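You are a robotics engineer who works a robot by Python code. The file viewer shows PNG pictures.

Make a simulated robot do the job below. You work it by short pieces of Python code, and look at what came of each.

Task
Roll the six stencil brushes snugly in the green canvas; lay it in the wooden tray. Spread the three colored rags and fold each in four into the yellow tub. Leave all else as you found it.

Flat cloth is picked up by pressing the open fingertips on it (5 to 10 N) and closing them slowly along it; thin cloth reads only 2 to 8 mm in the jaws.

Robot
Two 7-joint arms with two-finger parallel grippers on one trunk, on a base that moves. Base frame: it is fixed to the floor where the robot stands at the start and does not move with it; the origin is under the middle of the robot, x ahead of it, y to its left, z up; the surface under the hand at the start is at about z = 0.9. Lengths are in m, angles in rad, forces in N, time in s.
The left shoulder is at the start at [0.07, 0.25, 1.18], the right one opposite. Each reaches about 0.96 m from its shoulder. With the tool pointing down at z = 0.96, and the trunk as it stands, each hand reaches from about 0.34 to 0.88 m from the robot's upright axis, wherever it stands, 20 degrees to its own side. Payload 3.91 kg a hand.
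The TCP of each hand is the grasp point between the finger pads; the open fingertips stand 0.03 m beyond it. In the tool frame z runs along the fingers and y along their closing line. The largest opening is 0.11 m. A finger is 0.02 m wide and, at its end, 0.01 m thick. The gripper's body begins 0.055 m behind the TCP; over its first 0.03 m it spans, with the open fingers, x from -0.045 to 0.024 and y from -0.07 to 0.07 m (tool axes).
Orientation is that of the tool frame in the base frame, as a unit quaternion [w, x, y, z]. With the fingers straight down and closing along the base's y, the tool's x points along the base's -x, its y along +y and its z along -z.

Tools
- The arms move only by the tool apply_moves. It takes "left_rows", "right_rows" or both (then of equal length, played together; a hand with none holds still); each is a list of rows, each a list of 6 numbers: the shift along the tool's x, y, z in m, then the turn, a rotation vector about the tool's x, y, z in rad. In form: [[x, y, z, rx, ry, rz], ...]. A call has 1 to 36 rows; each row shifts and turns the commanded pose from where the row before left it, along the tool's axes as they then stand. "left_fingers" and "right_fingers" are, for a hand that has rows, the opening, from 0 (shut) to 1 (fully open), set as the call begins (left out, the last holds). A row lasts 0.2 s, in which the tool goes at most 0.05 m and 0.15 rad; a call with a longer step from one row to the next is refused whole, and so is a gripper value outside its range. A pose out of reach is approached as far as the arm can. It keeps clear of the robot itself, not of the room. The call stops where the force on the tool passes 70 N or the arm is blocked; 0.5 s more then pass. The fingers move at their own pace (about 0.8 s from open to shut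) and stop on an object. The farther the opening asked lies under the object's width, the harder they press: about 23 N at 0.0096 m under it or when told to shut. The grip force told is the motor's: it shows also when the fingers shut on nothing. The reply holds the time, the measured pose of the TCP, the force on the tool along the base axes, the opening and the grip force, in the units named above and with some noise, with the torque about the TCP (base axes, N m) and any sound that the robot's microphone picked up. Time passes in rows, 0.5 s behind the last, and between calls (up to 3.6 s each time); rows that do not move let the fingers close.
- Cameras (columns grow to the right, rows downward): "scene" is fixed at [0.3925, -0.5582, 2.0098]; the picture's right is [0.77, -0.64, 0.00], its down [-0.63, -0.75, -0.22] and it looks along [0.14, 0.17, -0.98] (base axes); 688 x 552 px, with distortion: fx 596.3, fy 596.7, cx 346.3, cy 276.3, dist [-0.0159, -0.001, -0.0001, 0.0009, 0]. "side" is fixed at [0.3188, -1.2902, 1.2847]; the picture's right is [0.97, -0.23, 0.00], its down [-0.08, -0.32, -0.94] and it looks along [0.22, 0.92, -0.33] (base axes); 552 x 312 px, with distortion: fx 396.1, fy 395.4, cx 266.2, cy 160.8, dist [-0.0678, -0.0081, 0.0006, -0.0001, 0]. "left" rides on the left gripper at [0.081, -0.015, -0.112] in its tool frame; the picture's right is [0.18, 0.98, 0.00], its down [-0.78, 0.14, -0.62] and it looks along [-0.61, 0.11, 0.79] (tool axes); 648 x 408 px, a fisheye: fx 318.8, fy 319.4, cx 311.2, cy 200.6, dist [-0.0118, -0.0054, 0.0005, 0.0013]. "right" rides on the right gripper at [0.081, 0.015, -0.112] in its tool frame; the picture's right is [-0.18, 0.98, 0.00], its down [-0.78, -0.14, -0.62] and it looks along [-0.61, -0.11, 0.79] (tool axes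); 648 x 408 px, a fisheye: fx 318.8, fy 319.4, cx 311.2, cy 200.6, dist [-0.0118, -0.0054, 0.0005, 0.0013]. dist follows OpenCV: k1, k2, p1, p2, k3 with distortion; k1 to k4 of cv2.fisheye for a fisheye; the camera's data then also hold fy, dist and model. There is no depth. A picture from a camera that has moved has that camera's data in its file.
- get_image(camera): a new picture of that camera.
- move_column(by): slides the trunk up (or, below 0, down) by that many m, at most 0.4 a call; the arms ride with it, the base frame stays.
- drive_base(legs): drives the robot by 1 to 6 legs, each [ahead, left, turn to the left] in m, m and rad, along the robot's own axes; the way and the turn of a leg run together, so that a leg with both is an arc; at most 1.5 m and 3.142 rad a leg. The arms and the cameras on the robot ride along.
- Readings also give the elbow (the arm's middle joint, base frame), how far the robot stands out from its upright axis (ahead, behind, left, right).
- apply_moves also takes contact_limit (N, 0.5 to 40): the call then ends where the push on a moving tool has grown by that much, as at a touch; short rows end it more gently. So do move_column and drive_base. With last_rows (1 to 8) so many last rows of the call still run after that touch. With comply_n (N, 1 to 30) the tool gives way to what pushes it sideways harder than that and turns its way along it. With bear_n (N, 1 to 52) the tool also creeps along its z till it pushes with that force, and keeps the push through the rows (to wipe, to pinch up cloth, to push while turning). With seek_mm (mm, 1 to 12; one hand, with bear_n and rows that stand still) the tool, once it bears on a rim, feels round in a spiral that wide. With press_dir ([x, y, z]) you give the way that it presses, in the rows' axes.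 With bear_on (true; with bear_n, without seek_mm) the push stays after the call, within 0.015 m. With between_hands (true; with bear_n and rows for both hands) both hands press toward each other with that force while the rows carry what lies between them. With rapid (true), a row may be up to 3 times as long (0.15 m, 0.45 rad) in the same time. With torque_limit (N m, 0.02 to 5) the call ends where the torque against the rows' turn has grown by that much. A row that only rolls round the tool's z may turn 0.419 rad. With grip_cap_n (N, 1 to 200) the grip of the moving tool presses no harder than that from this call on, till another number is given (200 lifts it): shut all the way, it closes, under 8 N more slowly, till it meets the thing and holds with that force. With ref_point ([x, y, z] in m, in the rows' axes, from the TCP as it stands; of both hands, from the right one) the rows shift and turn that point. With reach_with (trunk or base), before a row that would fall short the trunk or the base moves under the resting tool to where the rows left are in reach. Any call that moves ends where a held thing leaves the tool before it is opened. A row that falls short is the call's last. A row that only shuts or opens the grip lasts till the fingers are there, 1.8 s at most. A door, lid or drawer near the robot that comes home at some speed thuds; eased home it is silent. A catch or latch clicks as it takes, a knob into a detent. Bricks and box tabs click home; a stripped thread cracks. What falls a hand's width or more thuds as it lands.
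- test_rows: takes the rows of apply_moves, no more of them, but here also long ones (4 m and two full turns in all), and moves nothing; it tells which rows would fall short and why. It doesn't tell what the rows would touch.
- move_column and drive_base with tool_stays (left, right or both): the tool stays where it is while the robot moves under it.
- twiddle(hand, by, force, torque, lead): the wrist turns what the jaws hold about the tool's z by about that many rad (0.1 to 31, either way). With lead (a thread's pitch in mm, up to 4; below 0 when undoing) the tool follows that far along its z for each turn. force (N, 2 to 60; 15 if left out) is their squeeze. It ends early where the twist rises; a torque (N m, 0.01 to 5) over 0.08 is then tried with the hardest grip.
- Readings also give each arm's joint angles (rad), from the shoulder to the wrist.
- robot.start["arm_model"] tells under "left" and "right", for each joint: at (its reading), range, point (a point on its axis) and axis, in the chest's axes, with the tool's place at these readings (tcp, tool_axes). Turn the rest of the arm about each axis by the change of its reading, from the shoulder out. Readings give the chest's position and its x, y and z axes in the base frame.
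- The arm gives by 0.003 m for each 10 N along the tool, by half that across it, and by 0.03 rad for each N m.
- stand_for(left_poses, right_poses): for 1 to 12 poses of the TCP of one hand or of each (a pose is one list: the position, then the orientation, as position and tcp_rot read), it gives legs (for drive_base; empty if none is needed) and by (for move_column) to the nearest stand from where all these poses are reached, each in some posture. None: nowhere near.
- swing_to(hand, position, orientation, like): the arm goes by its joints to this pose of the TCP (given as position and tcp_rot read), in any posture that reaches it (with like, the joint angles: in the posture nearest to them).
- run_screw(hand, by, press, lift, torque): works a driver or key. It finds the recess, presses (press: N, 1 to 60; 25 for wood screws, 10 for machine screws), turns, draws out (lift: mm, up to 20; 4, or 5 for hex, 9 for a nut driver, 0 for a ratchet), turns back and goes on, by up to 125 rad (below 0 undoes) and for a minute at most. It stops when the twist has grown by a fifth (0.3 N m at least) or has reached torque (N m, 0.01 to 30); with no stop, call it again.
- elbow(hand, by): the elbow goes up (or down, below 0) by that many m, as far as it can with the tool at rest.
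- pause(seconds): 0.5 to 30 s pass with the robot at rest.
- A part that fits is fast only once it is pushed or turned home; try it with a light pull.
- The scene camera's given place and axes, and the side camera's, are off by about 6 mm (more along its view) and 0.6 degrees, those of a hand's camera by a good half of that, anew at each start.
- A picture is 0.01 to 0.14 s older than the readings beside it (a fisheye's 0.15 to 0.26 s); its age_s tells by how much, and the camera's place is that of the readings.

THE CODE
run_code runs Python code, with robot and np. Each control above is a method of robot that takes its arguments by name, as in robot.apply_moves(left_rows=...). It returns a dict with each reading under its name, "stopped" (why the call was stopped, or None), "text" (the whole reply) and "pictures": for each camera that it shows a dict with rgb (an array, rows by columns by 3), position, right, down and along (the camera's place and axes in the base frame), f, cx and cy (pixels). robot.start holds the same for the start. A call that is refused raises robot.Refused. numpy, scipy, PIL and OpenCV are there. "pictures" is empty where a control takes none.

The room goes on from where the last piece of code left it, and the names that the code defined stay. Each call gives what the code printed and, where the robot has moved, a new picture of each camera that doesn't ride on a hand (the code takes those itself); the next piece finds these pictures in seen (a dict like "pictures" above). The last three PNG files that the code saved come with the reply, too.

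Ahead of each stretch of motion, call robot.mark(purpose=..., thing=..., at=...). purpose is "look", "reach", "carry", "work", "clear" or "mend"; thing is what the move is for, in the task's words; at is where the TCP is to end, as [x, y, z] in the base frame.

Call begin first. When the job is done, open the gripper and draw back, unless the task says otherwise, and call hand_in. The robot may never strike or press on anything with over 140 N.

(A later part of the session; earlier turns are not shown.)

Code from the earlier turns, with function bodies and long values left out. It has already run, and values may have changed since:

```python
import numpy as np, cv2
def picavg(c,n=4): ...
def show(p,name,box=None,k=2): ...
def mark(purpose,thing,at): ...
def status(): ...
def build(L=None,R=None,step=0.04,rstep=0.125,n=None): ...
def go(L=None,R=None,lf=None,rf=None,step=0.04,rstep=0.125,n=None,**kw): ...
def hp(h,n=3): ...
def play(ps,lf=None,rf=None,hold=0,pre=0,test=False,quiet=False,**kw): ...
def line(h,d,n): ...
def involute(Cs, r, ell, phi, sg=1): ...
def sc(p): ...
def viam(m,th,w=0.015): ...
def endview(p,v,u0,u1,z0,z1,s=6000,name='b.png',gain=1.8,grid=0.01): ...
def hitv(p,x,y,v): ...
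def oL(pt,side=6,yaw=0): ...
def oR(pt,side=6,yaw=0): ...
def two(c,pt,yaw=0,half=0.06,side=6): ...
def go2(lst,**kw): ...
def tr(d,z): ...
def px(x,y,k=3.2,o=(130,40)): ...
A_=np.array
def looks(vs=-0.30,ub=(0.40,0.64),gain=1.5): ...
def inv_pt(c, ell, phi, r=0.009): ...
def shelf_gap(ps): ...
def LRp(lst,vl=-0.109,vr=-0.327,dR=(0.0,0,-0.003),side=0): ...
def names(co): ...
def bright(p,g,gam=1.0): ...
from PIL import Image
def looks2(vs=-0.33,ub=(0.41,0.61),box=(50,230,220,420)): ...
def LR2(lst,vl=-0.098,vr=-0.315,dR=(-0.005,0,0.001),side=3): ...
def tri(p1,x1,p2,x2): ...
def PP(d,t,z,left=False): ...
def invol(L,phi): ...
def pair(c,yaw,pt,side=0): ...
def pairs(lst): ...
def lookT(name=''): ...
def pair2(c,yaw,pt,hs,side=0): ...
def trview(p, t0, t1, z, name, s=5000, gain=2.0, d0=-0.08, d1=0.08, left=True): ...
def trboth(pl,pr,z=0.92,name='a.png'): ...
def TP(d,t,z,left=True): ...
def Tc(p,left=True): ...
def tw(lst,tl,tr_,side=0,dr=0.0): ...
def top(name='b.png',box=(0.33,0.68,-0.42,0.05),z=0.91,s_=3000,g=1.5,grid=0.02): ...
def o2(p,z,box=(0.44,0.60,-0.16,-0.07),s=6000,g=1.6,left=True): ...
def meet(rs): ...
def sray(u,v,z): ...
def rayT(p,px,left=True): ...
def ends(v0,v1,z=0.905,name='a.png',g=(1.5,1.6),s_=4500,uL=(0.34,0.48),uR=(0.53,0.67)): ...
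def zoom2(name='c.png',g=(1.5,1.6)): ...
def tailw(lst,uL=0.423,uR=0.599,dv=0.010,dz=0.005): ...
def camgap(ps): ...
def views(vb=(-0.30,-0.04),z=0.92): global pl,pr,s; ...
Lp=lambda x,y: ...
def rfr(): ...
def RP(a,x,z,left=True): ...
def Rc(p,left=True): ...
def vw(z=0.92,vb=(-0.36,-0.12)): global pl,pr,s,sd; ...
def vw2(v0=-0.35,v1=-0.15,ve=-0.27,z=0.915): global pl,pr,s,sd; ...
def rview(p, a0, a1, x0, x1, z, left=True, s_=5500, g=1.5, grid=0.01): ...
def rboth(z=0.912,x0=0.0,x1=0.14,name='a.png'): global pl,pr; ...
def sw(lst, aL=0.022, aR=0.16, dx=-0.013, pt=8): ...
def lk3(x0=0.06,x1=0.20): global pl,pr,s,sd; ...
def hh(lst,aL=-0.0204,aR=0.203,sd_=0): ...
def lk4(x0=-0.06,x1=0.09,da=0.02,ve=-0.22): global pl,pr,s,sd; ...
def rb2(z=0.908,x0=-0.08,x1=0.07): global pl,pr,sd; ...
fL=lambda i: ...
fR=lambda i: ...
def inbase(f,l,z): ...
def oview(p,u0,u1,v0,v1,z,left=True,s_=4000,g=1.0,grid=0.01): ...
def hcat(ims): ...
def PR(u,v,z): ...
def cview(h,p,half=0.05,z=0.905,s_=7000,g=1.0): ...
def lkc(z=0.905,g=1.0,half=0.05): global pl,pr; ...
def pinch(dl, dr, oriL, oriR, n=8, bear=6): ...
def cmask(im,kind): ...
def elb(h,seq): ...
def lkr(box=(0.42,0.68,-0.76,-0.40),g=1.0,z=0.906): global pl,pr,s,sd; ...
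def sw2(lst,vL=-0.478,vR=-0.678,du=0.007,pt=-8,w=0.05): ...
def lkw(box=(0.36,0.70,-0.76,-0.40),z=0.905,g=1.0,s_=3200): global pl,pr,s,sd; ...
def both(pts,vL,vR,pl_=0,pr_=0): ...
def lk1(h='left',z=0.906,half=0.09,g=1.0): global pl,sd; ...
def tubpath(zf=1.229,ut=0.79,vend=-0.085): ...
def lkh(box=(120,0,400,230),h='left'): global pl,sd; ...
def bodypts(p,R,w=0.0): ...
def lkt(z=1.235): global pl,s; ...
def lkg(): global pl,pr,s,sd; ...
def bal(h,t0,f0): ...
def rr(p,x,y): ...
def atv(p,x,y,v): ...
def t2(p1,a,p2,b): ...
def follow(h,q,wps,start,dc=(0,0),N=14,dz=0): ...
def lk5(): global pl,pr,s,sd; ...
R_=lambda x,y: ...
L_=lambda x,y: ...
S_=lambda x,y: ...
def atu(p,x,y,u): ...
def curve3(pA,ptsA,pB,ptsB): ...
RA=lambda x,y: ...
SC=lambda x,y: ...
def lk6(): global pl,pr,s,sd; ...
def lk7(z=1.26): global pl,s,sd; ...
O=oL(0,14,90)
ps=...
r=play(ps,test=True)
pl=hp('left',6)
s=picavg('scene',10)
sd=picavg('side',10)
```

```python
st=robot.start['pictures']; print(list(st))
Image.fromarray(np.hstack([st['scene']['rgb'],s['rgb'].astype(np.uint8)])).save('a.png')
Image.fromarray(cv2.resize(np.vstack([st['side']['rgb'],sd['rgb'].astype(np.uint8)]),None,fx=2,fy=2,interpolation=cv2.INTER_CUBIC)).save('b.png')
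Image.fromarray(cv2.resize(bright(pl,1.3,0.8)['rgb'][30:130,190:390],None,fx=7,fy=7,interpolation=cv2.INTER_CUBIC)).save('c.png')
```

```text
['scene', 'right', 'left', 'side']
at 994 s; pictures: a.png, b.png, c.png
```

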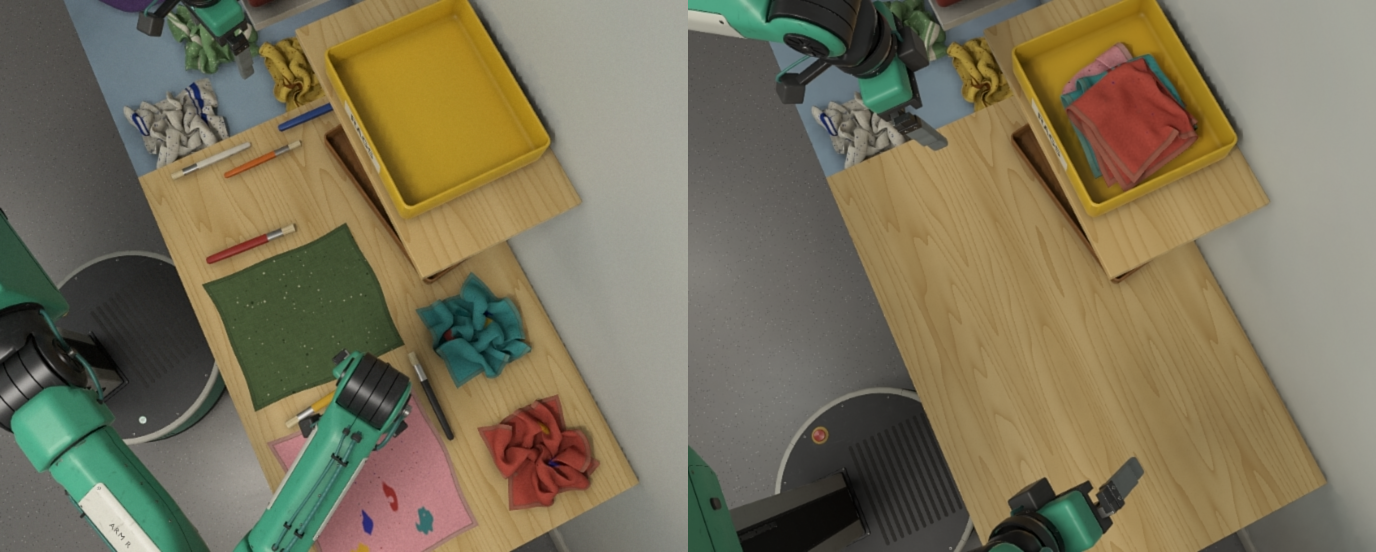

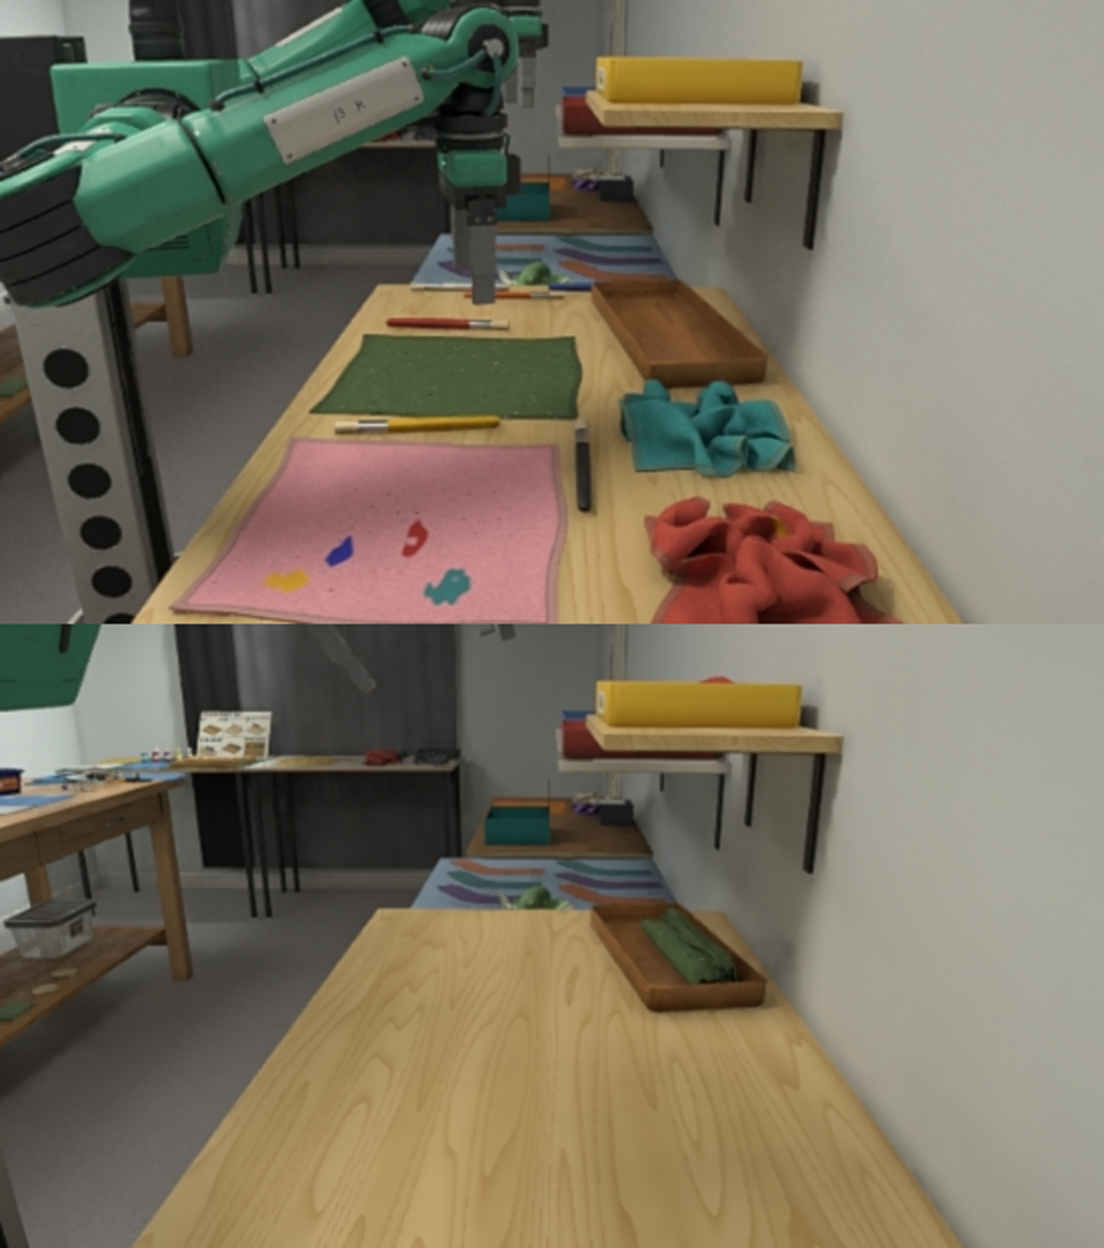

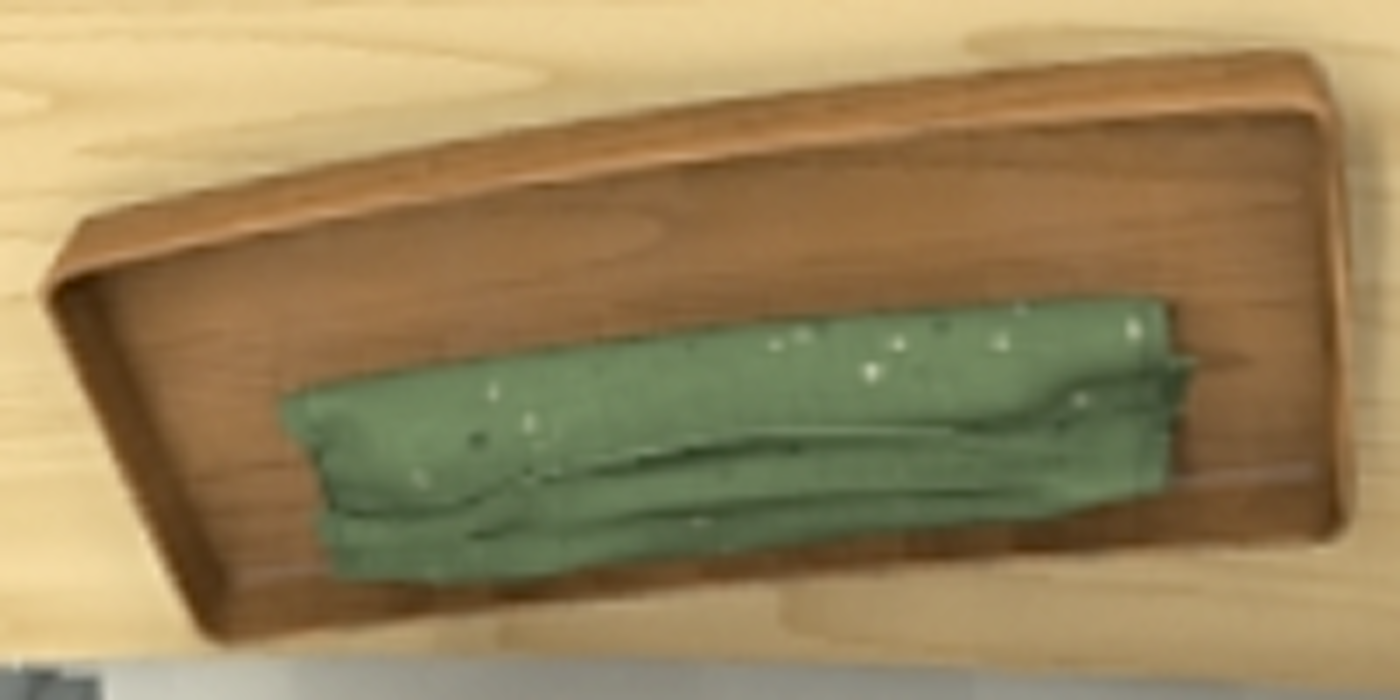

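Request:
hand_in()

```text
Handed in.
```

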